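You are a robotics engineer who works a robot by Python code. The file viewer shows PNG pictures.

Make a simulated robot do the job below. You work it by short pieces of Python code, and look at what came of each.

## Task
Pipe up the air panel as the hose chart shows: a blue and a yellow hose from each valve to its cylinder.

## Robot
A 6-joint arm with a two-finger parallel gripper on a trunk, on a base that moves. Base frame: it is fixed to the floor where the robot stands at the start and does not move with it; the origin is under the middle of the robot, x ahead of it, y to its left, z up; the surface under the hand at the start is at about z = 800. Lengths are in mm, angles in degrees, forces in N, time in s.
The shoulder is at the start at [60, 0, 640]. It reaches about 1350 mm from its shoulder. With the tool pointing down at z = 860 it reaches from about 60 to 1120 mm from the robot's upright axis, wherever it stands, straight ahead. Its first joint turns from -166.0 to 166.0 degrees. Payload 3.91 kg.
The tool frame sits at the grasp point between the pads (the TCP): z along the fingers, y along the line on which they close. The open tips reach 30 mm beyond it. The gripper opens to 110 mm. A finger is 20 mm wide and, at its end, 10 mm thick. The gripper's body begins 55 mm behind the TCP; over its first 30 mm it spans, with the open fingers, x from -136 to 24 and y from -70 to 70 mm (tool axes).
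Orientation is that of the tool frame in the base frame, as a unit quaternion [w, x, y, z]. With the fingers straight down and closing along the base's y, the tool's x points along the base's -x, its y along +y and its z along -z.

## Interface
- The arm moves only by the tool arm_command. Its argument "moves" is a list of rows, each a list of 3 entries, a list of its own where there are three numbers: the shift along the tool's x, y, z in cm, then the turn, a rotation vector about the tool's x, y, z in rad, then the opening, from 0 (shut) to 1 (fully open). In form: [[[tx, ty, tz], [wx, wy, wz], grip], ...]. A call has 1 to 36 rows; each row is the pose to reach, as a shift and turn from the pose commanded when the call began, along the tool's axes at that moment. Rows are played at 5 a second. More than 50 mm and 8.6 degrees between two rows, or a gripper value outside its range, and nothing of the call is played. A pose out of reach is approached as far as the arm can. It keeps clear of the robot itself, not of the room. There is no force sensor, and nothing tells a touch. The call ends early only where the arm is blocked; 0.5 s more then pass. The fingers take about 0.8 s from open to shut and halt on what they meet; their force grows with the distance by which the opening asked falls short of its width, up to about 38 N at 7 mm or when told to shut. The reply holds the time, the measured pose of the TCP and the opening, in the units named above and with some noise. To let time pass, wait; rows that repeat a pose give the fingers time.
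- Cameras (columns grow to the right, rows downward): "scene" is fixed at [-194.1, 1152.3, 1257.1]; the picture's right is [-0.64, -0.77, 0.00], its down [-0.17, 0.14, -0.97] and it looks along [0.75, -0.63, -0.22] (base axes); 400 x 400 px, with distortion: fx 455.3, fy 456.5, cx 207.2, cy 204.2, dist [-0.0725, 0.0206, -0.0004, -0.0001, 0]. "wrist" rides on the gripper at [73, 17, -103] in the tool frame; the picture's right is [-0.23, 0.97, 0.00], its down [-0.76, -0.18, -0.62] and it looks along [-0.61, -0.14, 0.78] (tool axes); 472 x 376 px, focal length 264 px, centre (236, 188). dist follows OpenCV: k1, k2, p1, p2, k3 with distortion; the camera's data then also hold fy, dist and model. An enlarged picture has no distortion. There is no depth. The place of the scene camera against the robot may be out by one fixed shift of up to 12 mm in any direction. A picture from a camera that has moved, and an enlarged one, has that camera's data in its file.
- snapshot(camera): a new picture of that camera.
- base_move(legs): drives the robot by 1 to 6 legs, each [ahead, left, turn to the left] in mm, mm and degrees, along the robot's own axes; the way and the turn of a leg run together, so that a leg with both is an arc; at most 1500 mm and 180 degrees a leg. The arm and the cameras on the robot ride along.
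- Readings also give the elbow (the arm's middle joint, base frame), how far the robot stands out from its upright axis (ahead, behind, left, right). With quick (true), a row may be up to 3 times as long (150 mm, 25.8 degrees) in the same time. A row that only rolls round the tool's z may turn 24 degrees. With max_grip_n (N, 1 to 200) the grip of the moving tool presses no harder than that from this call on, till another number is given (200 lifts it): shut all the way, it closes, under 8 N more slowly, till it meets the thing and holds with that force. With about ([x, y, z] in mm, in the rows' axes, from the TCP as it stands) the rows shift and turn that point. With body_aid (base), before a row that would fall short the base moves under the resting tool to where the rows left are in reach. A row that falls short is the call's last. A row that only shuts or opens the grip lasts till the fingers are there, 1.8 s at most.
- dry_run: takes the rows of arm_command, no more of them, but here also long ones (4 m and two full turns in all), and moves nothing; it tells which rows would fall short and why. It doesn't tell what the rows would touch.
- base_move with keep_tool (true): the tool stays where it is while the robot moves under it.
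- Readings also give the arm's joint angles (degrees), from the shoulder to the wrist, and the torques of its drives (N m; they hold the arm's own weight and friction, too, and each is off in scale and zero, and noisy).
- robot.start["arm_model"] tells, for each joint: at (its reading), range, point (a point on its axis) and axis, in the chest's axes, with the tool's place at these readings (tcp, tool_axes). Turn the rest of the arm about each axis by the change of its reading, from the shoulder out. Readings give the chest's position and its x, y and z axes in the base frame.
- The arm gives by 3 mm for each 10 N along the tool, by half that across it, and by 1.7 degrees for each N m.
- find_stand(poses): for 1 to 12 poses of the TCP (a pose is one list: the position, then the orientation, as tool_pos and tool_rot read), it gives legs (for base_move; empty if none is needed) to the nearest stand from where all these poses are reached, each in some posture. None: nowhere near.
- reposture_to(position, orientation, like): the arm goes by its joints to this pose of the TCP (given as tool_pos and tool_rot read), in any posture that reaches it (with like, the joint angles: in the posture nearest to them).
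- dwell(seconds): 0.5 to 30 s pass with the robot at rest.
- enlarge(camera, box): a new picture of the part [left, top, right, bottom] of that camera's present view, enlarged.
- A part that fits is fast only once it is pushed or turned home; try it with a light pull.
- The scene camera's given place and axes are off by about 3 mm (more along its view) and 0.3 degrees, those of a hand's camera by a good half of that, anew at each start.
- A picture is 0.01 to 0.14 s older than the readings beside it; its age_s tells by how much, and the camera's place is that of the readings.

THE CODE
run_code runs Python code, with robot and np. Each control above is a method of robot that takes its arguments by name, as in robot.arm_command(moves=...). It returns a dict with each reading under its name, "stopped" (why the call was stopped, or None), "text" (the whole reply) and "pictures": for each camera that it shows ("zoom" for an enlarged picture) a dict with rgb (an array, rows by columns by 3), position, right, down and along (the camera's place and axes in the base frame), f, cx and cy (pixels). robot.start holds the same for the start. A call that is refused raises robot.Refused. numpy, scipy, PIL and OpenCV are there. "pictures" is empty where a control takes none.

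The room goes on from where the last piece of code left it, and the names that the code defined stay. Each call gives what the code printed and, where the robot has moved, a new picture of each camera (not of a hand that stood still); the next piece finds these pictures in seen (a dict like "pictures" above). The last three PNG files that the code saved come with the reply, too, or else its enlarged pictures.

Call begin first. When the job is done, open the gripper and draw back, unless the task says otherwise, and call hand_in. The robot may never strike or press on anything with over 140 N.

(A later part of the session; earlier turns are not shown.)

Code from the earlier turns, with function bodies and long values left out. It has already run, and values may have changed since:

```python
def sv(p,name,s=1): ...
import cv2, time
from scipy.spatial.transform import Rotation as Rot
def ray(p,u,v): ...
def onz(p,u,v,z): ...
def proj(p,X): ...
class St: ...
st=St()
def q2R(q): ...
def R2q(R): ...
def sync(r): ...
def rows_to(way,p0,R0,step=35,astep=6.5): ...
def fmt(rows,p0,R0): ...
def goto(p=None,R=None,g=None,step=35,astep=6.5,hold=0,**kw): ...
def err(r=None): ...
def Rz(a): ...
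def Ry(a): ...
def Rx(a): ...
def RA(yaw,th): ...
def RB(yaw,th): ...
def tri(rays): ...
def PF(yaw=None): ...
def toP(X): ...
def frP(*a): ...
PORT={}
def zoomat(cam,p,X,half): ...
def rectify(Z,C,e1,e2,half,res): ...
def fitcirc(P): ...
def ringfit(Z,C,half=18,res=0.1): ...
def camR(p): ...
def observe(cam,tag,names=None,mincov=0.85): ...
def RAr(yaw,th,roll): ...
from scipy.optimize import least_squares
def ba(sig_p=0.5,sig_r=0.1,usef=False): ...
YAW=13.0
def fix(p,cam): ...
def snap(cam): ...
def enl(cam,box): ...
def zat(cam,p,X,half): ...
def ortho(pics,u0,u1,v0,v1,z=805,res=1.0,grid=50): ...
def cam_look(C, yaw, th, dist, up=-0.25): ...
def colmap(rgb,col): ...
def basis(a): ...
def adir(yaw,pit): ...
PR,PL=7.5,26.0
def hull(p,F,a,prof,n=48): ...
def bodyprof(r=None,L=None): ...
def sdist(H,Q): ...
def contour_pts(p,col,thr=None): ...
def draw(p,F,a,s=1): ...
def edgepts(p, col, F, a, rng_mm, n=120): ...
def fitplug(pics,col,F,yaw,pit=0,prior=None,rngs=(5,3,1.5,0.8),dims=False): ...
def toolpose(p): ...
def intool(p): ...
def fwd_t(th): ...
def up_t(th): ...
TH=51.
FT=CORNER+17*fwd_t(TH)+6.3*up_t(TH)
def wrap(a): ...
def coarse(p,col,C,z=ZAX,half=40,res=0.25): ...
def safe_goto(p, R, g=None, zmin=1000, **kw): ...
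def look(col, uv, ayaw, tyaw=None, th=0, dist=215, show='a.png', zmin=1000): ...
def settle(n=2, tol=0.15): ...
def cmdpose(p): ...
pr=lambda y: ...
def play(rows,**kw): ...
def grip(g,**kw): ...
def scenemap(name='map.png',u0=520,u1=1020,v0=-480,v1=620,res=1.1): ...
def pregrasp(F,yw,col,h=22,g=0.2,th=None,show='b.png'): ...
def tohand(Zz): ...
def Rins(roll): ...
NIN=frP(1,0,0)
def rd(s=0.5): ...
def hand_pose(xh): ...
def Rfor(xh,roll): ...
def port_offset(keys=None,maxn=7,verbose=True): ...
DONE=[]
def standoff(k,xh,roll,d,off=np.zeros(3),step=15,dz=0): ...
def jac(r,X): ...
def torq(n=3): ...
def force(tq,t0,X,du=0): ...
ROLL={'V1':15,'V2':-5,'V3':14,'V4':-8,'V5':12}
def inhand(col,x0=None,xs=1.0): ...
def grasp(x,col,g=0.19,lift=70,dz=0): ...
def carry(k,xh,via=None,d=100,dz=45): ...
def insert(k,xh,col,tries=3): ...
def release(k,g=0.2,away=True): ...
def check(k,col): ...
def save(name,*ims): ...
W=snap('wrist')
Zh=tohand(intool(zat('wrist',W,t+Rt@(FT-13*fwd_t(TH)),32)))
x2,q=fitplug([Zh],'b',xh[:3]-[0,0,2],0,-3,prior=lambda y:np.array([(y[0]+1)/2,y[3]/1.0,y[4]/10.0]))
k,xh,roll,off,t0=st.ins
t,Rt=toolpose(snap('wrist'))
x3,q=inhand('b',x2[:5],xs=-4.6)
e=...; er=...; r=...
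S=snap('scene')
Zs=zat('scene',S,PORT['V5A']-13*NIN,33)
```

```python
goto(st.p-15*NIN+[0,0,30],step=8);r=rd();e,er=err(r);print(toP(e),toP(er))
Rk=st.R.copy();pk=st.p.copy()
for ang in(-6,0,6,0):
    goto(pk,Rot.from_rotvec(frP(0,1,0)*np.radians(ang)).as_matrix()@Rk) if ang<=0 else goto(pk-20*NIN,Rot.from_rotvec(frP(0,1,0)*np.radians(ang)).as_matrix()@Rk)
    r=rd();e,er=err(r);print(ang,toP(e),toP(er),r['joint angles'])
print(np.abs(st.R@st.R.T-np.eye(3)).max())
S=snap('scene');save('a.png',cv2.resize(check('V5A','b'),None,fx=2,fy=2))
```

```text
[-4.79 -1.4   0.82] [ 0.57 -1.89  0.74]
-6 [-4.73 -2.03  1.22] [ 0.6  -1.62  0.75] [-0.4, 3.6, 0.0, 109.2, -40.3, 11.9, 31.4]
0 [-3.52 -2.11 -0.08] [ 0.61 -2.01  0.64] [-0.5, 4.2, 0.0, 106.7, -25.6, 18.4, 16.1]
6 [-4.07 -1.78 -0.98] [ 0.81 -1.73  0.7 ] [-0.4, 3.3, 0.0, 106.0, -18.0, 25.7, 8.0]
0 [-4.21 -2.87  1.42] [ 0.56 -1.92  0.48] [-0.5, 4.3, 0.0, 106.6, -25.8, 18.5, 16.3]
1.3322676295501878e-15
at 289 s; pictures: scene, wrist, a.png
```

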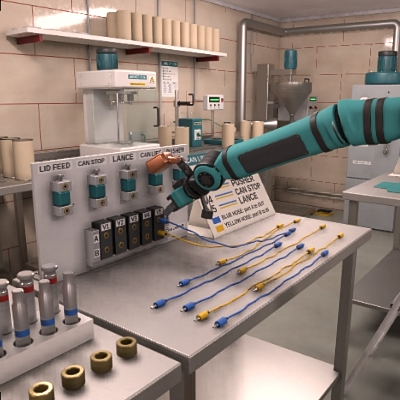

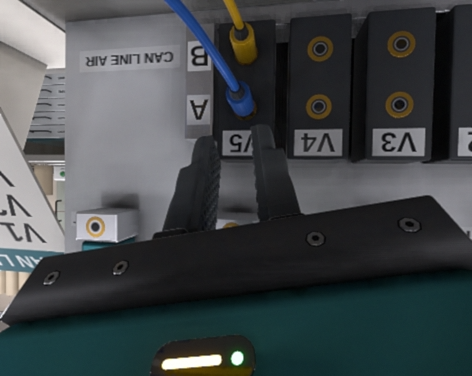

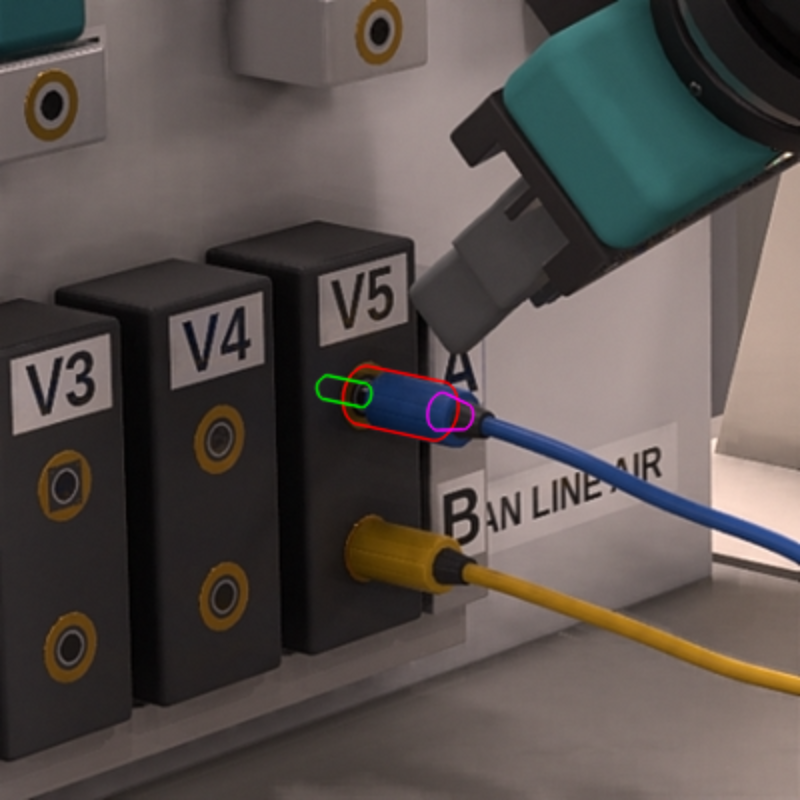

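```python
def resync(n=5,dirn=None):
    # average readings over a few small moves
    tr=st.track;st.track=False;E=[];ER=[];p=st.p.copy()
    for i in range(n):
        goto(p+(np.array([0,0,4.]) if i%2==0 and i<n-1 else 0));r=rd();e,er=err(r);E.append(e);ER.append(er)
        t,Rt=toolpose(snap('wrist'));E.append(t-st.p);ER.append(np.degrees(Rot.from_matrix(Rt@st.R.T).as_rotvec()))
    e=np.mean(E,0);er=np.mean(ER,0);st.p=st.p+e;st.R=Rot.from_rotvec(np.radians(er)).as_matrix()@st.R;st.track=tr
    return toP(e),toP(er)
print(resync())
x0=np.array([0,-0.8,0,0,0.]);k='V5A'
standoff(k,x0,12,40,dz=22);rd();offs=[port_offset()]
standoff(k,x0,12,30,dz=20);rd();offs.append(port_offset());off=np.mean(offs,0)
standoff(k,x0,12,22,off,dz=16);t0=torq(4)
for d,dz in((16,8),(12,0),(8,0),(5,0),(2,0),(0,0),(-1.5,0)):
    r=standoff(k,x0,12,d,off,dz=dz,step=4);tq=torq();f=force(tq,t0,PORT[k],22-d);o=port_offset(verbose=False)
    print(d,'F',f,'gap',toP(o-off)+[d,0,0],'rot',toP(err()[1]),tq-t0)
    if np.linalg.norm(f)>6: break
print(r['text'])
save('a.png',check('V5A','b'),zat('scene',snap('scene'),PORT['V5A']+[0,0,140],33)['rgb'])
```

```text
(array([-2.91, -1.22,  0.9 ]), array([ 0.52, -1.87,  0.48]))
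rings [('V4A', np.float64(8.48)), ('V4B', np.float64(8.46)), ('V3A', np.float64(8.45)), ('PUO', np.float64(8.32)), ('V3B', np.float64(8.45))] off [ 0.05 -1.07  0.73] rms 1.48
rings [('V4A', np.float64(8.47)), ('V4B', np.float64(8.44)), ('V3A', np.float64(8.43)), ('V3B', np.float64(8.43))] off [ 0.58 -0.59  0.96] rms 0.44
16 F [ 1.62  0.13 -0.72] gap [15.47  0.42 -0.01] rot [ 0.14 -0.12  0.3 ] [ 0.29 -1.62 -0.31 -0.02  0.05  0.12 -0.06]
12 F [ 2.15 -0.03 -1.18] gap [12.49  0.15  0.39] rot [ 0.24 -0.13  0.35] [ 0.11 -2.52 -0.19 -0.13  0.01  0.09 -0.05]
8 F [ 1.68  0.29 -1.07] gap [ 8.33 -0.19  0.05] rot [ 0.03 -0.11  0.25] [ 0.37 -2.66 -0.25 -0.24  0.01  0.08 -0.03]
5 F [ 1.44  0.07 -0.73] gap [5.14 0.24 0.02] rot [ 0.14 -0.12  0.3 ] [ 0.24 -2.9  -0.7   0.24  0.    0.05 -0.02]
2 F [ 1.49  0.1  -0.86] gap [ 2.04 -0.11  0.42] rot [ 0.08 -0.13  0.15] [ 0.17 -3.12 -0.57  0.02 -0.02  0.06 -0.03]
0 F [ 1.55 -0.   -0.8 ] gap [ 0.24 -0.01  0.17] rot [ 0.14 -0.12  0.3 ] [ 0.18 -3.42 -0.34  0.19  0.01  0.06 -0.06]
-1.5 F [ 2.01  0.01 -1.09] gap [-0.7   0.    0.58] rot [0.16 0.03 0.28] [ 0.35 -4.01 -0.32  0.16  0.08  0.06 -0.04]
t: 313.8
tool_pos: [885.2, 400.4, 916.8]
tool_rot: [0.436, -0.148, 0.887, -0.043]
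finger_gap: 20.4
joint angles: [-0.3, 8.3, 0.0, 105.1, -26.2, 16.3, 15.8]
joint torques: [0.34, -44.77, -0.03, -20.26, -0.15, -0.65, 0.26]
elbow: [209.7, 272.5, 1220.0]
joints allow a turn about the tool's z of: [160.0, -190.0]
robot x, y, heading: [26.4, 229.8, 12.7]
stands out: [927.0, 305.0, 305.0, 305.0]
chest position: [86.2, 244.6, 639.6]
chest axes: [[0.976, 0.2176, -0.0038], [-0.2176, 0.976, 0.0], [0.0037, 0.0008, 1.0]]
at 315 s; pictures: scene, wrist, a.png
```

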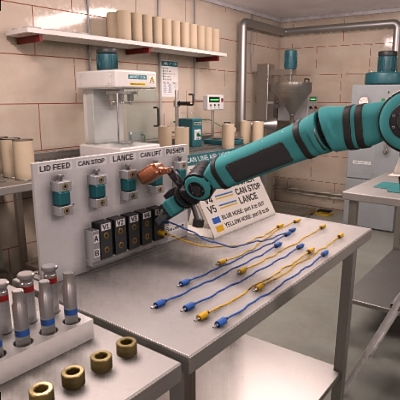

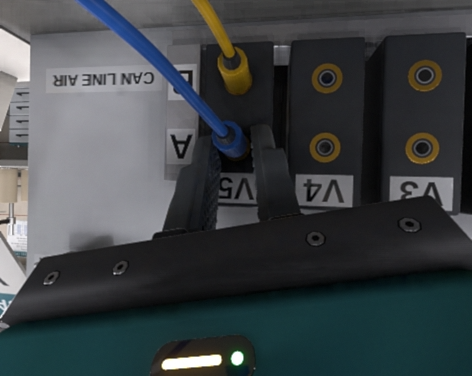

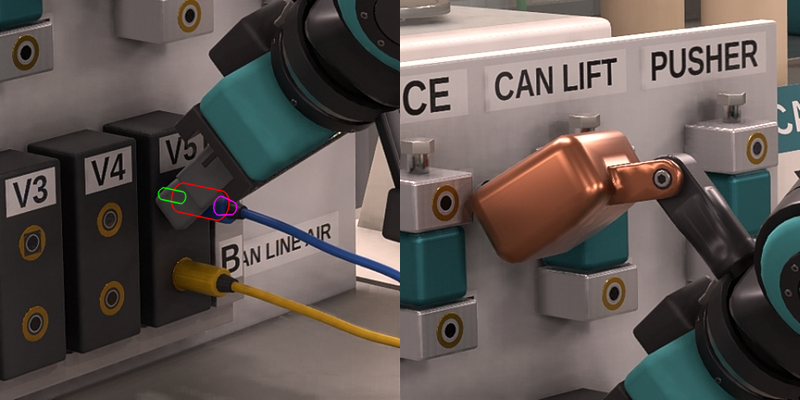

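```python
xd=np.array([2,-0.8,5,0,0.])
standoff(k,xd,12,6,off,step=4);rd()
print(inhand('b',xd,xs=2));im0=st.him
t0=torq(3);print('gap',grip(0));print(force(torq(),t0,PORT[k]),inhand('b',xd,xs=2))
def pushlog(ds,xd,col,dbase,fmax=18):
    for d in ds:
        r=standoff(k,xd,roll,d,off,step=3);tq=torq(2);f=force(tq,t0,PORT[k],dbase-d);o=port_offset(verbose=False)
        W=snap('wrist');t,Rt=toolpose(W);Zh=tohand(intool(zat('wrist',W,t+Rt@(FT-13*fwd_t(TH)),32)))
        x,q=fitplug([Zh],col,xd[:3],0,0,prior=lambda y:np.array([(y[0]-xd[0])/3,y[3]/1.0,y[4]/3.0]),rngs=(3,2,1.2,0.7))
        print(d,'F',f.round(1),'gap',None if o is None else (toP(o-off)+[d,0,0]).round(1),'rot',toP(err()[1]).round(1),'plug',x[:5].round(1),st.last['finger_gap'],round(r['t'],1),len(r['text']))
        if -f[0]>fmax: break
pushlog((5,3,1,0,-1,-2,-3,-4,-5),xd,'b',6)
save('a.png',im0,st.him,check('V5A','b'))
```

```text
(array([ 1.94, -0.51,  4.66,  0.29,  1.82]), {'n': 98, 'inl': 0.9183673469387755, 'med': 0.09778661339324436})
gap 13.6
[-1.4   0.9   1.33] (array([ 2.08, -0.75,  4.56, -0.23,  1.65]), {'n': 85, 'inl': 0.8235294117647058, 'med': 0.10027090915694585})
5 F [-3.5  0.5  1.4] gap [ 6.1  0.4 -0.4] rot [ 0.1 -0.1  0.1] plug [ 3.6 -1.   4.4 -0.1  2.2] 13.5 321.3 517
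3 F [-7.4 -0.5  1.7] gap [ 5.1  0.4 -0.3] rot [0.1 0.1 0.1] plug [ 3.6 -1.   4.4 -0.2  2.2] 13.5 322.8 511
1 F [-9.5  0.5  3.2] gap [ 4.6  0.4 -0.4] rot [0.2 0.  0.2] plug [ 4.2 -1.2  4.4 -0.2  2.4] 13.5 324.3 513
0 F [-12.4   0.5   3.9] gap [ 3.7  0.3 -0.3] rot [0.1 0.  0.1] plug [ 3.6 -1.1  4.4 -0.4  2.2] 13.5 325.7 513
-1 F [-13.   -0.1   4.1] gap [ 3.4  0.3 -0.3] rot [0.1 0.1 0.1] plug [ 3.2 -1.1  4.5 -0.5  2.1] 13.5 327.1 511
-2 F [-9.7  1.   2.2] gap [ 1.7  0.3 -0.4] rot [0.2 0.1 0.3] plug [ 3.3 -1.1  4.4 -0.7  2.1] 13.5 328.7 512
-3 F [-11.3   1.5   4.6] gap [ 1.2  0.3 -0.4] rot [0.2 0.1 0.3] plug [ 3.4 -1.2  4.4 -0.8  2.1] 13.5 330.0 517
-4 F [-9.4 -0.1  2.3] gap [-0.3  0.2 -0.4] rot [0.1 0.1 0.2] plug [ 3.6 -1.3  4.4 -0.9  2.1] 13.5 331.7 513
-5 F [-13.8   0.1   4.4] gap [-0.5  0.2 -0.4] rot [0.1 0.1 0.1] plug [ 3.3 -1.2  4.4 -0.9  2.1] 13.5 333.2 513
at 334 s; pictures: scene, wrist, a.png
```

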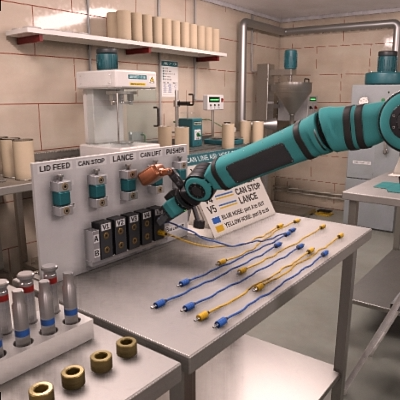

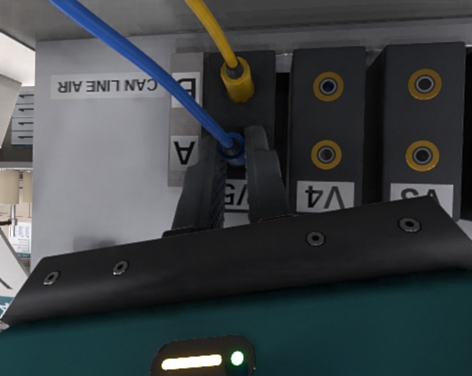

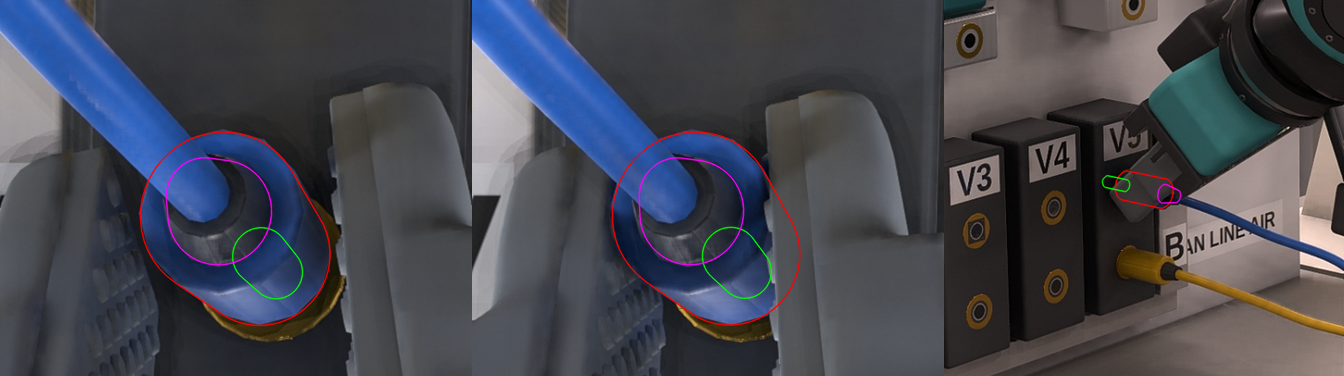

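```python
pushlog((-6,-2,0,2,-0.5),xd,'b',6,fmax=40)
release('V5A');save('a.png',cv2.resize(check('V5A','b'),None,fx=1.5,fy=1.5));scenemap()
```

```text
-6 F [-16.4   1.4   5.3] gap [-0.3  0.2 -0.4] rot [0.1 0.1 0.1] plug [ 3.6 -1.3  4.3 -1.   2.1] 13.5 334.7 513
-2 F [-6.9  1.9  4.3] gap [-0.3  0.2 -0.4] rot [-0.  -0.1  0.1] plug [ 3.5 -1.3  4.4 -0.9  2.1] 13.5 336.2 516
0 F [-1.6  1.4  2.3] gap [-0.2  0.2 -0.5] rot [ 0.1 -0.1  0.4] plug [ 3.5 -1.2  4.4 -0.9  2.1] 13.5 337.6 515
2 F [6.3 1.1 1.6] gap [-0.1  0.2 -0.4] rot [ 0.1 -0.4  0.4] plug [ 3.4 -1.2  4.4 -0.9  2.1] 13.5 339.2 514
-0.5 F [-0.5  1.6  1.9] gap [ 0.   0.2 -0.5] rot [ 0.1 -0.1  0.4] plug [ 3.5 -1.3  4.4 -0.9  2.1] 13.5 340.7 516
at 347 s; pictures: scene, wrist, a.png, map.png
```

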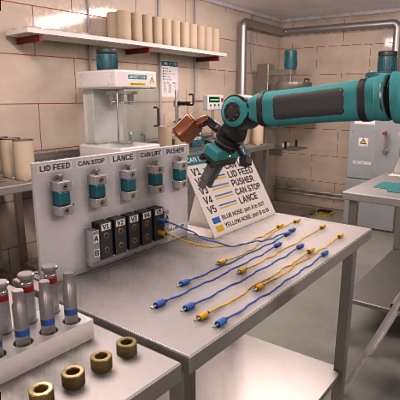

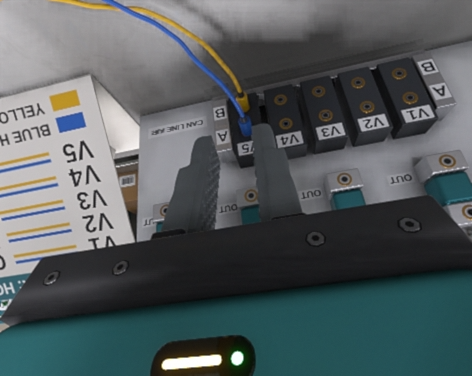

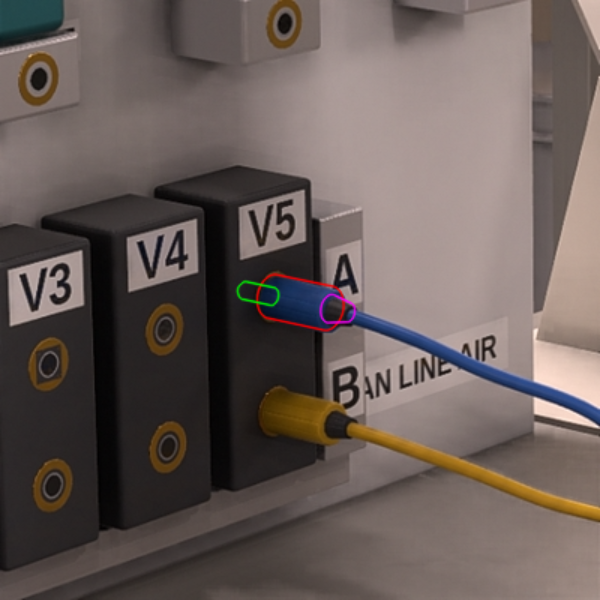

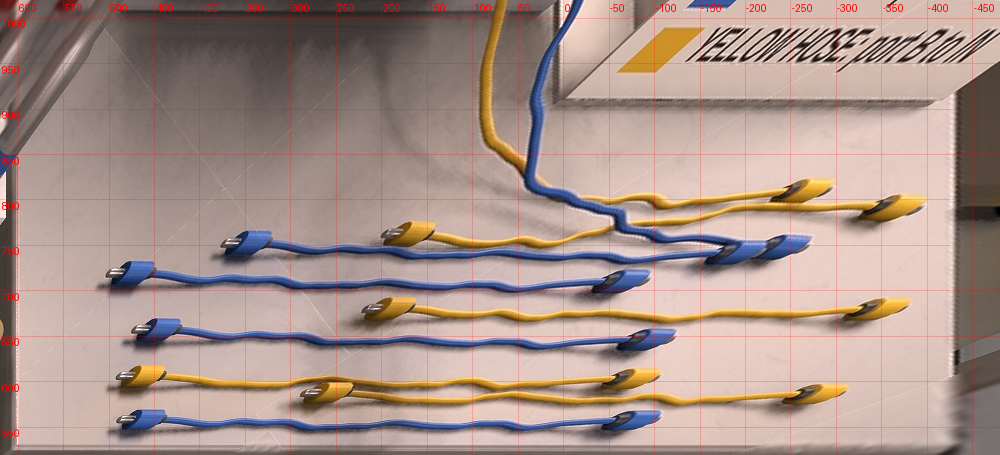

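```python
def foot(F,yw,g=0.19):
    W=snap('wrist');Zz=zat('wrist',W,F-25*adir(yw,0),75);im=Zz['rgb'].copy();a=adir(yw,0);l=np.cross([0,0,1.],a)
    for sg in(-1,1):
        X=np.array([np.r_[F[:2],804]+a*x+sg*l*y for x,y in((-24,g*55),(-12,g*55),(-12,g*55+10),(-24,g*55+10))])
        cv2.polylines(im,[np.round((proj(Zz,X)-.5)*16).astype(np.int32)],True,(255,0,0),1,cv2.LINE_AA,4)
    cv2.polylines(im,[np.round((hull(Zz,F,a,bodyprof())-0.5)*16).astype(np.int32)],True,(0,255,0),1,cv2.LINE_AA,4)
    return im
def insert(k,xh,col,tries=3,roll=None):
    roll=ROLL.get(k[:2],0) if roll is None else roll;st.track=True
    standoff(k,xh,roll,60,dz=24);rd();st.track=False
    e,er=err()
    if np.linalg.norm(er)>0.6 or np.linalg.norm(e)>3.5: print('resync',resync(3));standoff(k,xh,roll,60,dz=24);rd()
    x2,q=inhand(col,xh);print('in hand',x2,q,st.last['finger_gap'],st.last['joint angles']);him=st.him
    if q['inl']>0.7 and q['n']>55: xh=x2
    offs=[];off=np.zeros(3)
    for d,dz in((48,24),(38,24),(30,22),(26,0),(21,0)):
        standoff(k,xh,roll,d,off,dz=dz);rd();o=port_offset(verbose=False,maxn=4)
        if o is not None: offs.append(o);off=np.mean(offs,0)
    print('offs',np.array([toP(o) for o in offs]).round(1).tolist())
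    assert len(offs)>=2 and np.linalg.norm(off)<6
    def step(d,xx,db):
        standoff(k,xx,roll,d,off,step=3);f=force(torq(2),t0,PORT[k],db-d);o=port_offset(verbose=False,maxn=2)
        g=None if o is None else toP(o-off)+[d,0,0];ro=toP(err()[1])
        print(f'  d {d}: F',f.round(1),'gap',None if g is None else g.round(1),('ROT',ro) if np.linalg.norm(ro)>0.7 else '');return f,g
    for tr in range(tries):
        standoff(k,xh,roll,19,off);t0=torq(4);ok=True
        for d in(12.5,10,7.5,5):
            f,g=step(d,xh,19)
            if -f[0]>(6 if d>6 else 9): ok=False;break
        if ok: break
        print('blocked, backing off')
    else:
        standoff(k,xh,roll,30,off);raise RuntimeError('jam')
    # regrip deeper
    grip(0.19);xd=np.r_[2,-0.8,5,0,0];standoff(k,xd,roll,6,off,step=4);rd()
    x3,q=inhand(col,xd,xs=2);print('  loose',x3,q);st.him=np.hstack([him,st.him]);st.ins=(k,xd,roll,off,t0)
    assert q['inl']>0.6 and q['n']>50 and abs(x3[2]-5)<3 and abs(x3[1]+0.8)<2.5
    t0=torq(3);gp=grip(0);assert 12<gp<14.6
    for d in(2,-1,-3,-4.5,-5.5,-6.5,-7.5,-8.5):
        f,g=step(d,xd,6)
        if -f[0]>15 and d<=-4 or -f[0]>24: break
    f,g=step(-1,xd,6);dn=float(np.clip(-1-f[0]/3.0,-4,2))
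    f,g=step(round(dn+2.4,1),xd,6);held=f[0]>3.8
    standoff(k,xd,roll,dn-2.5,off,step=3);standoff(k,xd,roll,dn-0.3,off,step=3);st.ins=(k,xd,roll,off,t0)
    return held
F,yw,pit=look('y',(762,172),88,show=None)
save('a.png',st.lookim,foot(F,yw))
```

```text
look [761.9  187.05 808.61] yaw 87.2 pit 0.0 {'n': 104, 'inl': 0.8461538461538461, 'med': 0.11857336886591824} area 382
at 351 s; pictures: scene, wrist, a.png
```

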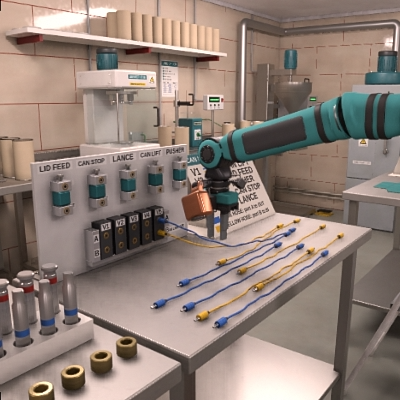

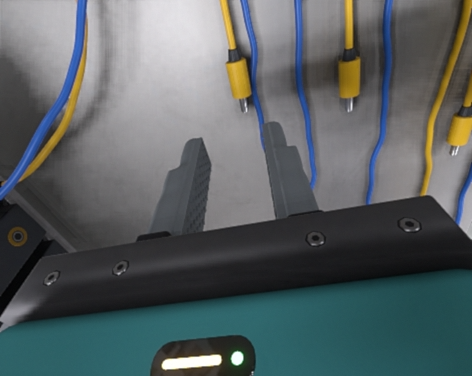

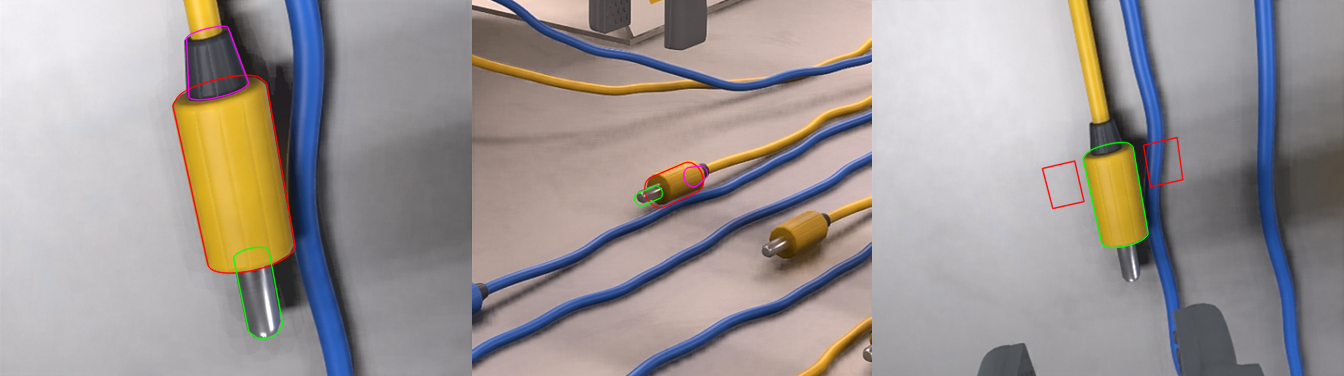

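```python
def shift(F,yw,uv,ayaw,zt=834.5,g=0.2,lift=20,via=None,flip=False,gopen=0.22,back=0):
    a=adir(yw,0);fl=180 if flip else 0;R=RA(yw+fl,0);Cb=F-(13+back)*a;c=np.array([-1,-0.8,0])
    at=lambda C,R,z:np.r_[(C-R@c)[:2],z]
    goto(at(Cb,R,870),R,g=g);goto(at(Cb,R,848),R);rd();st.track=False
    goto(at(Cb,R,zt),R,step=6);gp=grip(0);print('gap',gp)
    if not 11<gp<15.5:
        grip(g);goto(st.p+[0,0,40],step=10);st.track=True;raise RuntimeError('bad grip')
    goto(st.p+[0,0,lift],step=12);st.track=True
    way=[]
    for u,v,h,ya in (via or [])+[(uv[0],uv[1],lift if not via else 20,ayaw)]:
        R2=RA(YAW+ya+fl,0);way.append((at(frP(u,v,0),R2,zt+h),R2,0))
    play(rows_to(way,st.p,st.R,20,6));print('gap',st.last['finger_gap']);st.track=False
    goto(np.r_[st.p[:2],zt+0.5],step=8);grip(gopen);goto(st.p+[0,0,50],step=15);st.track=True
shift(F,yw,(795,215),82)
F,yw,pit=look('y',(795,215),82,show=None)
save('a.png',st.lookim,foot(F,yw))
```

```text
gap 13.4
gap 13.4
look [795.26 227.77 808.79] yaw 82.0 pit -0.4 {'n': 104, 'inl': 1.0, 'med': 0.12106930571160648} area 385
at 363 s; pictures: scene, wrist, a.png
```

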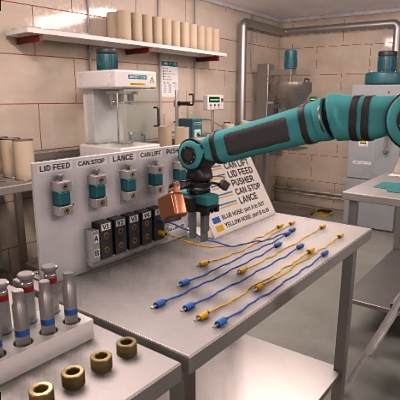

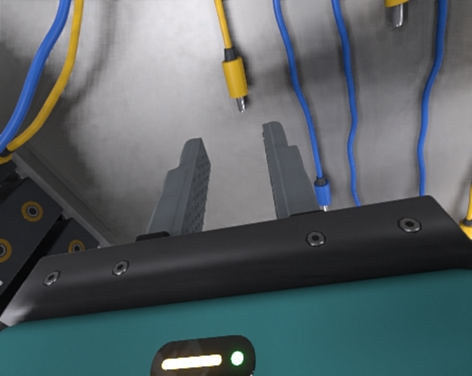

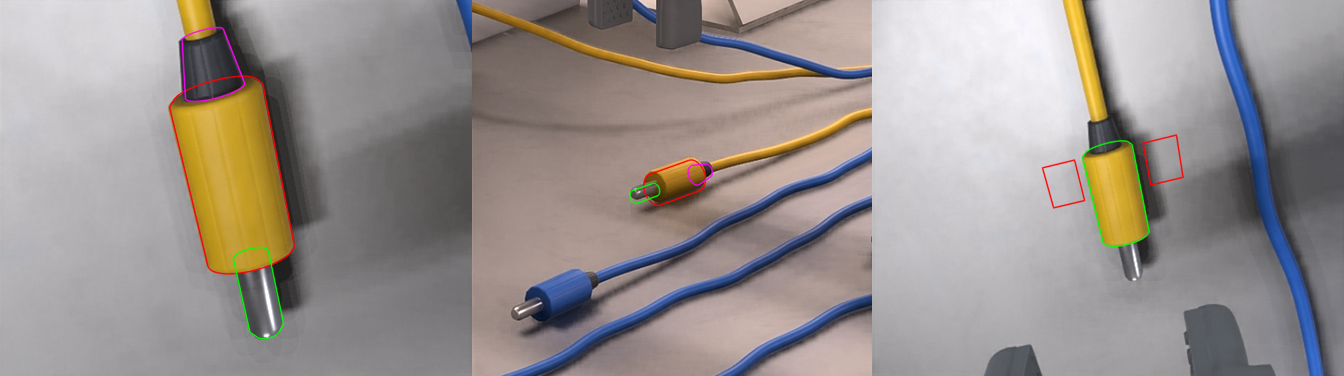

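```python
def do_plug(k,col,F,yw,lift=90,via=None,mp=True,roll=None):
    global xh
    x=pregrasp(F,yw,col,show=None)
    assert np.linalg.norm(x[:3]-F)<5
    xh=grasp(x,col,lift=lift);assert 12<st.last['finger_gap']<14.6
    carry(k,xh,via)
    held=insert(k,xh,col,roll=roll);print('held',held)
    if held: release(k)
    save('a.png',st.him,check(k,col))
    if held and mp: scenemap()
do_plug('V4B','y',F,yw)
```

```text
pre [796.57 228.64 809.54] d [ 1.04 -1.18  0.75] -0.4 -0.8 {'n': 110, 'inl': 0.9363636363636364, 'med': 0.0851805073755088} [15.8, 10.8, 0.0, 109.1, 52.0, 77.5, -118.6]
down F [0.67 0.15 0.15] plug [ 1.2   0.06  0.26  0.49 -0.06] {'n': 93, 'inl': 0.946236559139785, 'med': 0.09283254553386465}
gap 12.9 12.8 held [ 1.1  -1.19  0.51 -1.04 -0.16] {'n': 91, 'inl': 0.8901098901098901, 'med': 0.0783670164630302}
in hand [ 0.98 -0.89  0.66 -0.34  0.86] {'n': 86, 'inl': 0.8372093023255814, 'med': 0.08672058150764109} 13.2 [-0.2, 3.2, 0.0, 113.0, 26.1, 13.3, -20.1]
offs [[-0.6, -0.3, 1.3], [0.2, 0.4, 1.5], [0.4, -0.8, 0.9], [-0.2, -1.0, 1.8], [0.3, -1.4, 1.4]]
  d 12.5: F [-0.1  0.3 -0.2] gap [12.1 -0.4 -0.2] 
  d 10: F [-0.9 -1.5 -0.8] gap [10.5 -0.4 -0.4] 
  d 7.5: F [-2.  -2.6 -1.9] gap [ 8.2  0.1 -0.3] 
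  d 5: F [-2.  -1.5 -1.5] gap [ 6.1  0.2 -0.2] 
  loose [ 1.82  0.05  6.68  7.39 10.5 ] {'n': 103, 'inl': 0.7281553398058253, 'med': 0.1290418868894281}
  d 2: F [-6.4 -1.   0.4] gap [ 4.7 -0.1 -0.4] 
  d -1: F [-12.   -1.6   1. ] gap [ 2.6 -0.  -0.5] ('ROT', array([ 0.18,  0.83, -0.16]))
  d -3: F [-9.6 -2.9 -0.8] gap [ 0.  -0.  -0.6] ('ROT', array([ 0.01,  0.74, -0.12]))
  d -4.5: F [-10.3  -1.7   0.8] gap [-1.2  0.1 -0.8] ('ROT', array([ 0.13,  0.83, -0.06]))
  d -5.5: F [-13.8  -1.8   1.2] gap [-1.2  0.1 -0.8] ('ROT', array([-0.03,  0.91, -0.27]))
  d -6.5: F [-16.1  -3.    1.2] gap [-1.3  0.1 -0.7] ('ROT', array([ 0.04,  0.99, -0.1 ]))
  d -1: F [-2.5 -2.2  1.7] gap [-0.9  0.1 -0.6] 
  d 2.2: F [ 4.2 -2.7  2.6] gap [-0.8  0.1 -0.6] 
held True
at 421 s; pictures: scene, wrist, a.png, map.png
```

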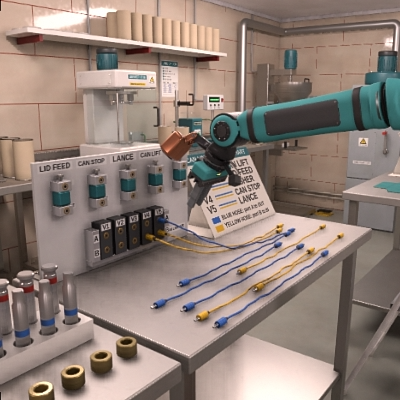

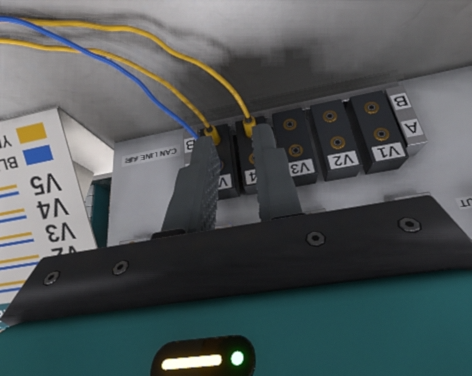

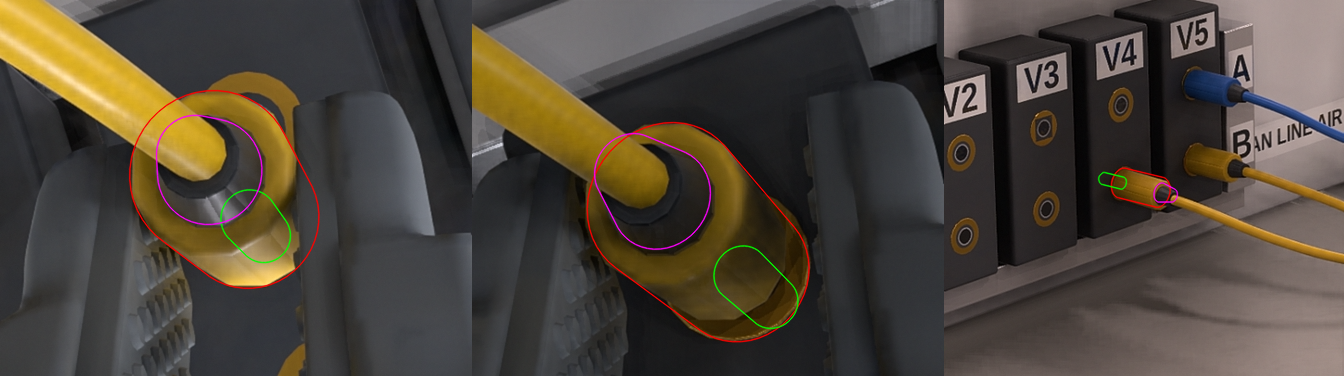

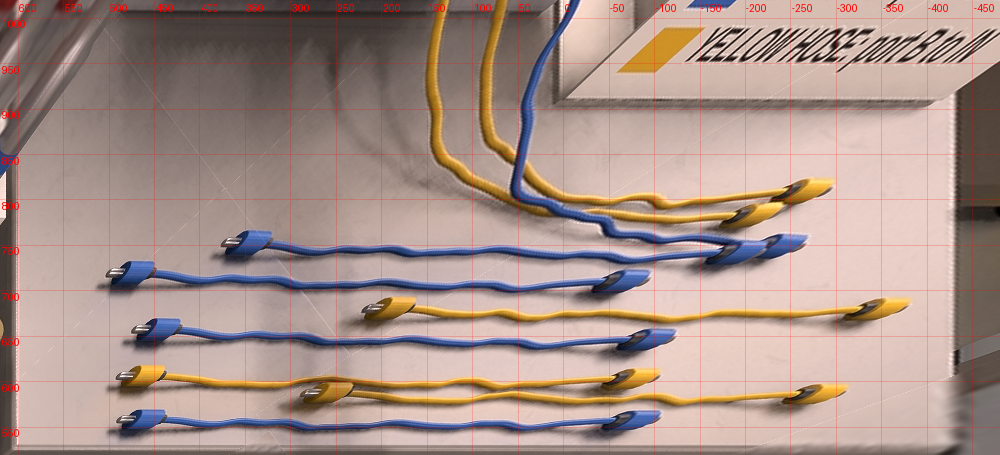

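```python
F,yw,pit=look('b',(751,347),88,show=None)
save('b.png',st.lookim,foot(F,yw))
do_plug('V4A','b',F,yw,lift=120)
```

```text
look [750.52 364.57 808.59] yaw 87.6 pit -0.1 {'n': 104, 'inl': 0.9711538461538461, 'med': 0.11869860588424977} area 392
pre [752.48 365.03 808.35] d [ 0.53 -1.93 -0.24] -0.2 -0.3 {'n': 109, 'inl': 1.0, 'med': 0.07805487538828372} [3.9, 6.2, 0.0, 115.0, 54.9, 72.3, -116.6]
down F [ 1.2  -0.32  4.29] plug [1.14 0.3  0.15 0.1  0.23] {'n': 98, 'inl': 1.0, 'med': 0.07219086389970901}
gap 13.1 13.1 held [ 0.98 -1.14  0.54 -0.2   0.68] {'n': 86, 'inl': 0.8255813953488372, 'med': 0.12069107326319181}
in hand [ 0.85 -0.86  0.43  0.5   0.81] {'n': 90, 'inl': 0.8333333333333334, 'med': 0.16145043823586425} 13.1 [-0.6, 1.9, 0.0, 109.6, 16.1, 18.2, -9.1]
offs [[0.5, -1.8, -0.0], [0.3, -1.7, -0.3], [0.3, -1.5, 0.0], [0.4, -2.4, -0.3], [0.7, -1.4, -0.2]]
  d 12.5: F [ 0.7 -0.4 -0.7] gap [12.   0.5  0.3] 
  d 10: F [-0.1  0.3 -0. ] gap [9.9 0.4 0.6] 
  d 7.5: F [-2.  -0.4  0.3] gap [ 7.6  0.1 -0.1] 
  d 5: F [-2.3 -1.  -0.5] gap [ 5.2  0.1 -0.1] 
  loose [ 1.87 -0.38  4.47  0.65  5.92] {'n': 108, 'inl': 0.8703703703703703, 'med': 0.09439771542523875}
  d 2: F [-5.2  1.1 -2.8] gap [4.4 0.2 0.6] 
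  d -1: F [-8.7  0.9 -2.8] gap [3.2 0.2 0.5] ('ROT', array([0.08, 0.8 , 0.3 ]))
  d -3: F [-9.6  1.2 -2.5] gap [0.9 0.2 0.3] ('ROT', array([0.08, 0.82, 0.04]))
  d -4.5: F [-9.5  1.3 -2.3] gap [-0.7  0.2  0.2] ('ROT', array([0.02, 0.72, 0.13]))
  d -5.5: F [-9.2  1.  -2.8] gap [-1.1  0.2  0.1] ('ROT', array([-0.02,  0.84, -0.01]))
  d -6.5: F [-10.    2.7  -3. ] gap [-0.9  0.3  0.1] ('ROT', array([0.04, 0.97, 0.15]))
  d -7.5: F [-12.8   1.9  -2.8] gap [-0.9  0.3  0. ] ('ROT', array([0.01, 1.09, 0.01]))
  d -8.5: F [-16.9   2.1  -2.8] gap [-0.7  0.3 -0.1] ('ROT', array([-0.03,  1.19,  0.13]))
  d -1: F [-0.2  1.7 -2.6] gap [-1.5  0.2  0.1] 
  d 1.5: F [10.3  2.2 -2.4] gap [-1.5  0.1  0.1] 
held True
at 488 s; pictures: scene, wrist, b.png, a.png, map.png
```

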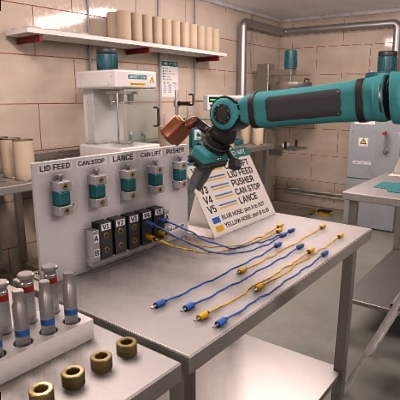

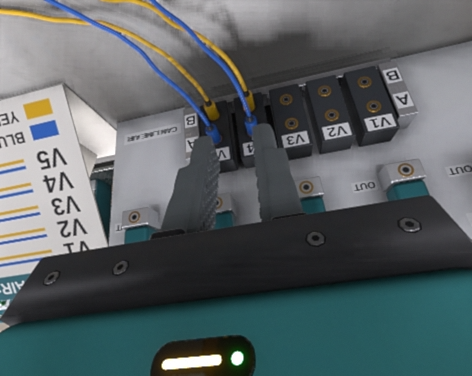

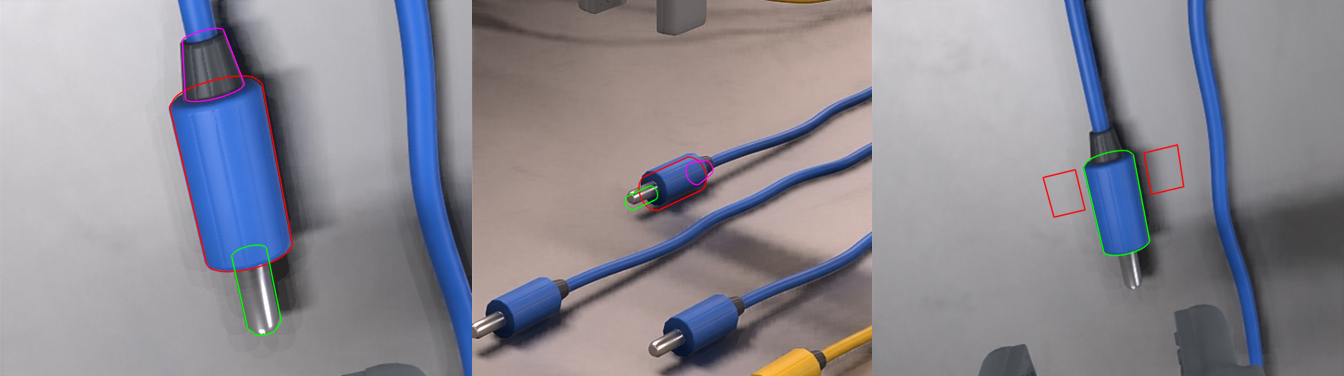

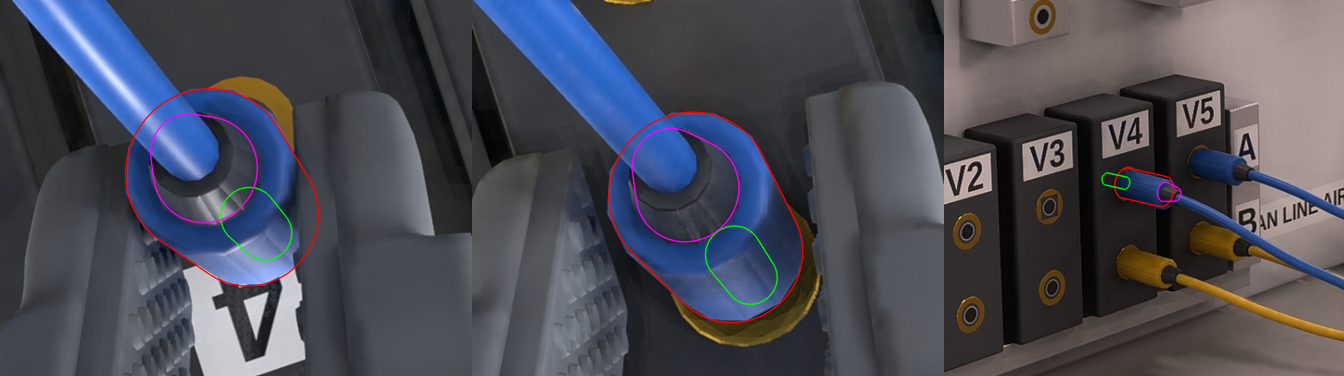

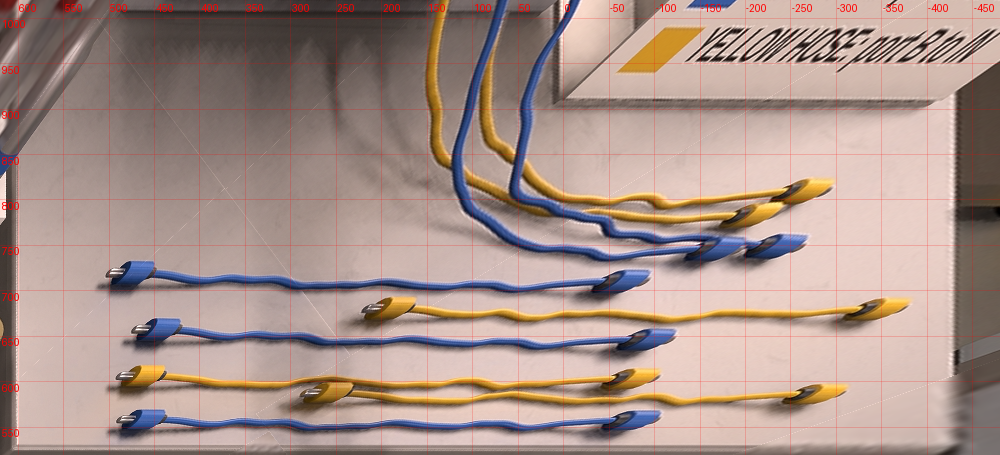

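```python
import inspect
def insert(k,xh,col,tries=3,roll=None):
    roll=ROLL.get(k[:2],0) if roll is None else roll;st.track=True
    standoff(k,xh,roll,60,dz=24);rd();st.track=False
    e,er=err()
    if np.linalg.norm(er)>0.5 or np.linalg.norm(e)>3.5: print('resync',resync(3));standoff(k,xh,roll,60,dz=24);rd()
    x2,q=inhand(col,xh);print('in hand',x2,q['n'],round(q['inl'],2),st.last['finger_gap'],st.last['joint angles']);him=st.him
    if q['inl']>0.7 and q['n']>55: xh=x2
    offs=[];off=np.zeros(3)
    for d,dz in((48,26),(38,26),(30,24),(24,24),(26,0),(21,0)):
        standoff(k,xh,roll,d,off,dz=dz);rd();o=port_offset(verbose=False,maxn=4)
        if o is not None: offs.append(o);off=np.mean(offs,0)
    print('offs',np.array([toP(o) for o in offs]).round(1).tolist())
    assert len(offs)>=2 and np.linalg.norm(off)<6
    log=[]
    def step(d,xx,db):
        standoff(k,xx,roll,d,off,step=3);f=force(torq(2),t0,PORT[k],db-d);o=port_offset(verbose=False,maxn=2)
        g=None if o is None else toP(o-off)+[d,0,0];ro=toP(err()[1])
        print(f'[d{d} F{f[0]:.0f},{f[1]:.0f},{f[2]:.0f}','' if g is None else f'g{g[0]:.1f},{g[1]:.1f},{g[2]:.1f}',('ROT',ro) if np.linalg.norm(ro)>1.3 else '',end='] ');return f,g
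    for tr in range(tries):
        standoff(k,xh,roll,19,off);t0=torq(4);ok=True
        for d in(12.5,10,7.5,5):
            f,g=step(d,xh,19)
            if -f[0]>(6 if d>6 else 9): ok=False;break
        if ok: break
        print('blocked, backing off')
    else:
        standoff(k,xh,roll,30,off);raise RuntimeError('jam')
    grip(0.19);xd=np.r_[2,-0.8,5,0,0];standoff(k,xd,roll,6,off,step=4);rd()
    x3,q=inhand(col,xd,xs=2);print('\n  loose',x3,q['n'],round(q['inl'],2));st.him=np.hstack([him,st.him]);st.ins=(k,xd,roll,off,t0)
    assert q['inl']>0.5 and q['n']>50 and abs(x3[2]-5)<3.5 and abs(x3[1]+0.8)<2.5
    t0=torq(3);gp=grip(0);assert 12<gp<14.6
    for d in(2,-1,-3,-4.5,-5.5,-6.5,-7.5,-8.5):
        f,g=step(d,xd,6)
        if -f[0]>15 and d<=-4 or -f[0]>24: break
    f,g=step(-1.5,xd,6);dn=float(np.clip(-1.5-f[0]/3.0,-4,2));held=False
    for dd in(1.2,2.0,2.8):
        f,g=step(round(dn+dd,1),xd,6)
        if f[0]>4: held=True;break
    print()
    standoff(k,xd,roll,dn-3,off,step=3);standoff(k,xd,roll,dn-0.3,off,step=3);st.ins=(k,xd,roll,off,t0)
    return held
F,yw,pit=look('y',(680,190),89,show=None)
save('b.png',st.lookim,foot(F,yw))
do_plug('V3B','y',F,yw,lift=110,via=[(720,330,930,70)])
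```

```text
look [678.94 208.38 808.02] yaw 89.7 pit -0.4 {'n': 104, 'inl': 0.7307692307692307, 'med': 0.12441690867433869} area 387
pre [680.79 208.99 808.96] d [ 0.62 -1.84  0.94] 0.1 -0.1 {'n': 109, 'inl': 0.9908256880733946, 'med': 0.08682179425015409} [20.1, 3.6, 0.0, 118.1, 47.2, 84.0, -126.6]
down F [-0.17  0.16  0.28] plug [ 1.18 -0.05 -0.49  0.32  0.37] {'n': 90, 'inl': 0.9666666666666667, 'med': 0.1033513992500856}
gap 13.3 13.3 held [ 0.98 -1.16  0.09 -0.47  0.93] {'n': 79, 'inl': 0.8354430379746836, 'med': 0.11265766226191191}
in hand [ 0.92 -0.86 -0.04  0.5   1.6 ] 86 0.85 13.3 [-10.8, 4.2, 0.0, 111.5, -49.3, 22.0, 42.7]
offs [[0.7, -0.2, 1.2], [-0.1, -0.8, 1.4], [0.4, -0.8, 0.8], [-0.2, -1.3, 0.9], [-2.0, 0.1, 0.2], [-1.1, 0.3, 0.5]]
[d12.5 F1,-0,-1 g11.6,0.8,-0.4 ] [d10 F-0,1,0 g9.6,0.2,-0.2 ] [d7.5 F-1,0,-2 g7.8,0.2,-0.1 ] [d5 F-2,0,-2 g4.8,0.2,-0.1 ] 
  loose [ 1.74  0.43  5.79  4.53 13.3 ] 98 0.7
[d2 F-9,0,3 g2.8,-0.2,-1.1 ] [d-1 F-13,-0,3 g0.9,-0.2,-1.0 ] [d-3 F-14,0,3 g-1.3,-0.3,-1.2 ] [d-4.5 F-15,1,5 g-2.6,-0.3,-1.3 ] [d-1.5 F-8,1,5 g-2.3,-0.2,-1.4 ] [d2.2 F3,1,5 g-1.8,-0.1,-1.4 ] [d3.0 F8,0,5 g-1.4,-0.1,-1.4 ] 
held True
at 552 s; pictures: scene, wrist, b.png, a.png, map.png
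```

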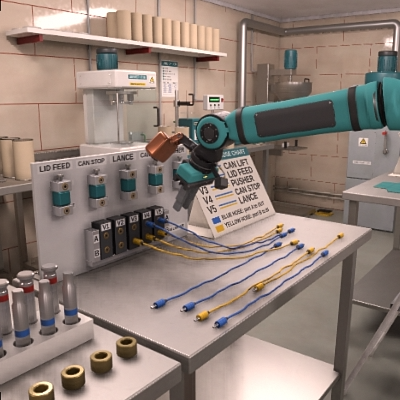

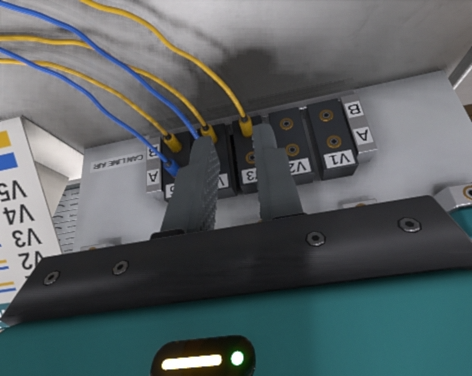

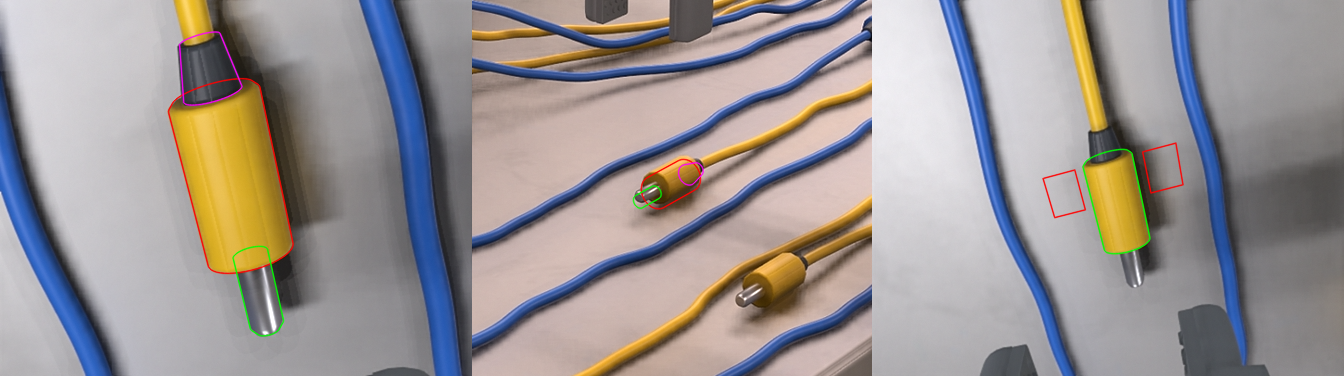

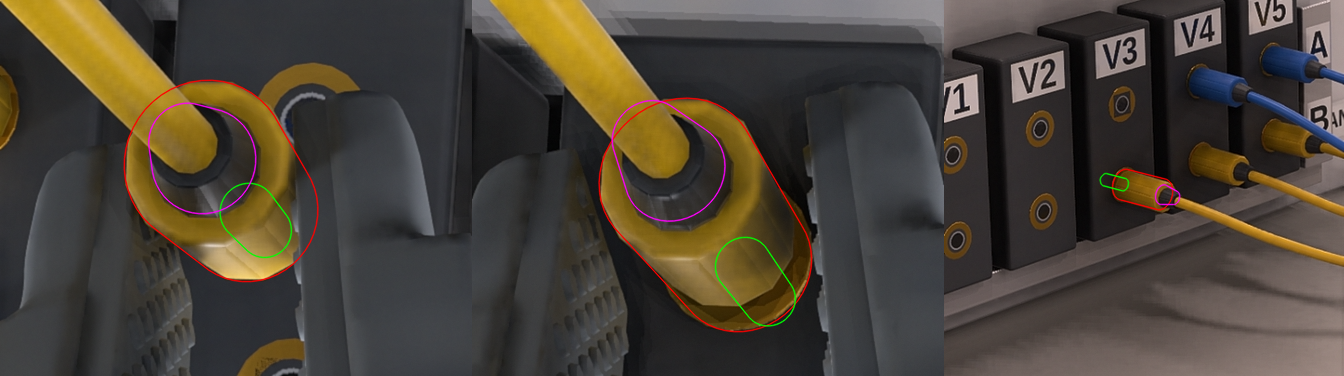

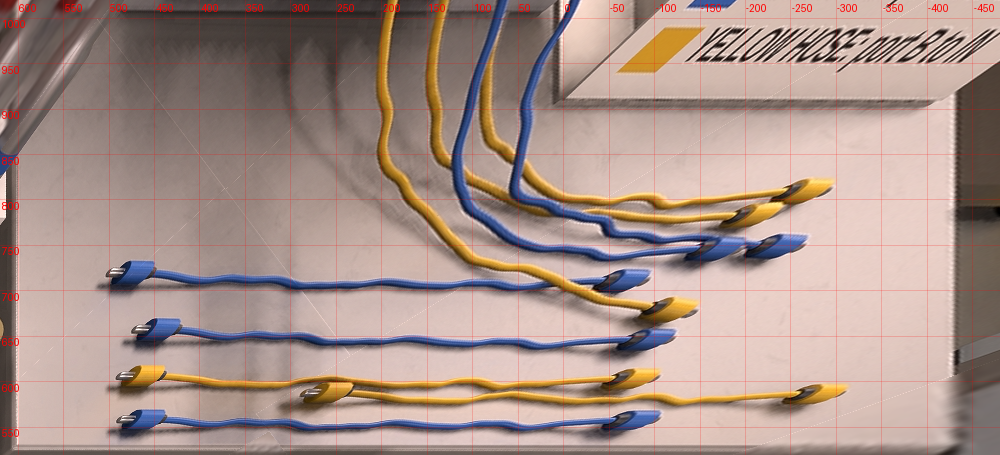

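```python
def colof(k): return 'y' if k[-1] in 'BI' else 'b'
def seat(k,S=None):
    S=S or snap('scene');col=colof(k);Zs=zat('scene',S,PORT[k]-13*NIN,33);x=0.
    for rg in(3,2,1.2):
        Q,pm=edgepts(Zs,col,PORT[k]+x*NIN,NIN,rg,n=160)
        # use the rear rim only
        c=proj(Zs,[PORT[k]+(x-PL)*NIN,PORT[k]+x*NIN]);dv=(c[0]-c[1])/np.linalg.norm(c[0]-c[1])
        Q=Q[(Q-c[0])@dv>-4*pm]
        f=lambda y:np.r_[sdist(hull(Zs,PORT[k]+y[0]*NIN+[0,0,y[1]],NIN,bodyprof()),Q)/pm/0.2,y[1]/1.0]
        sol=least_squares(f,[x,0],loss='cauchy');x=sol.x[0]
    uv=proj(Zs,PORT[k]-15*NIN)[0].astype(int);im=draw(Zs,PORT[k]+x*NIN,NIN)
    return round(x,1),round(sol.x[1],1),len(Q),cv2.resize(np.vstack([Zs['rgb'][max(0,uv[1]-40):uv[1]+40,max(0,uv[0]-65):uv[0]+65],im[max(0,uv[1]-40):uv[1]+40,max(0,uv[0]-65):uv[0]+65]]),(260,320),interpolation=cv2.INTER_CUBIC)
def seats(ks,name='a.png'):
    S=snap('scene');ims=[]
    for k in ks:
        a=seat(k,S);print(k,a[:3],end='; ');ims.append(a[3])
    save(name,*ims)
seats(DONE)
```

```text
V5B (np.float64(0.3), np.float64(-0.1), 23); V5A (np.float64(0.6), np.float64(-0.5), 31); V4B (np.float64(-1.8), np.float64(-1.2), 33); V4A (np.float64(-0.6), np.float64(-0.5), 31); V3B (np.float64(-2.6), np.float64(-0.8), 34);
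at 552 s; pictures: a.png
```

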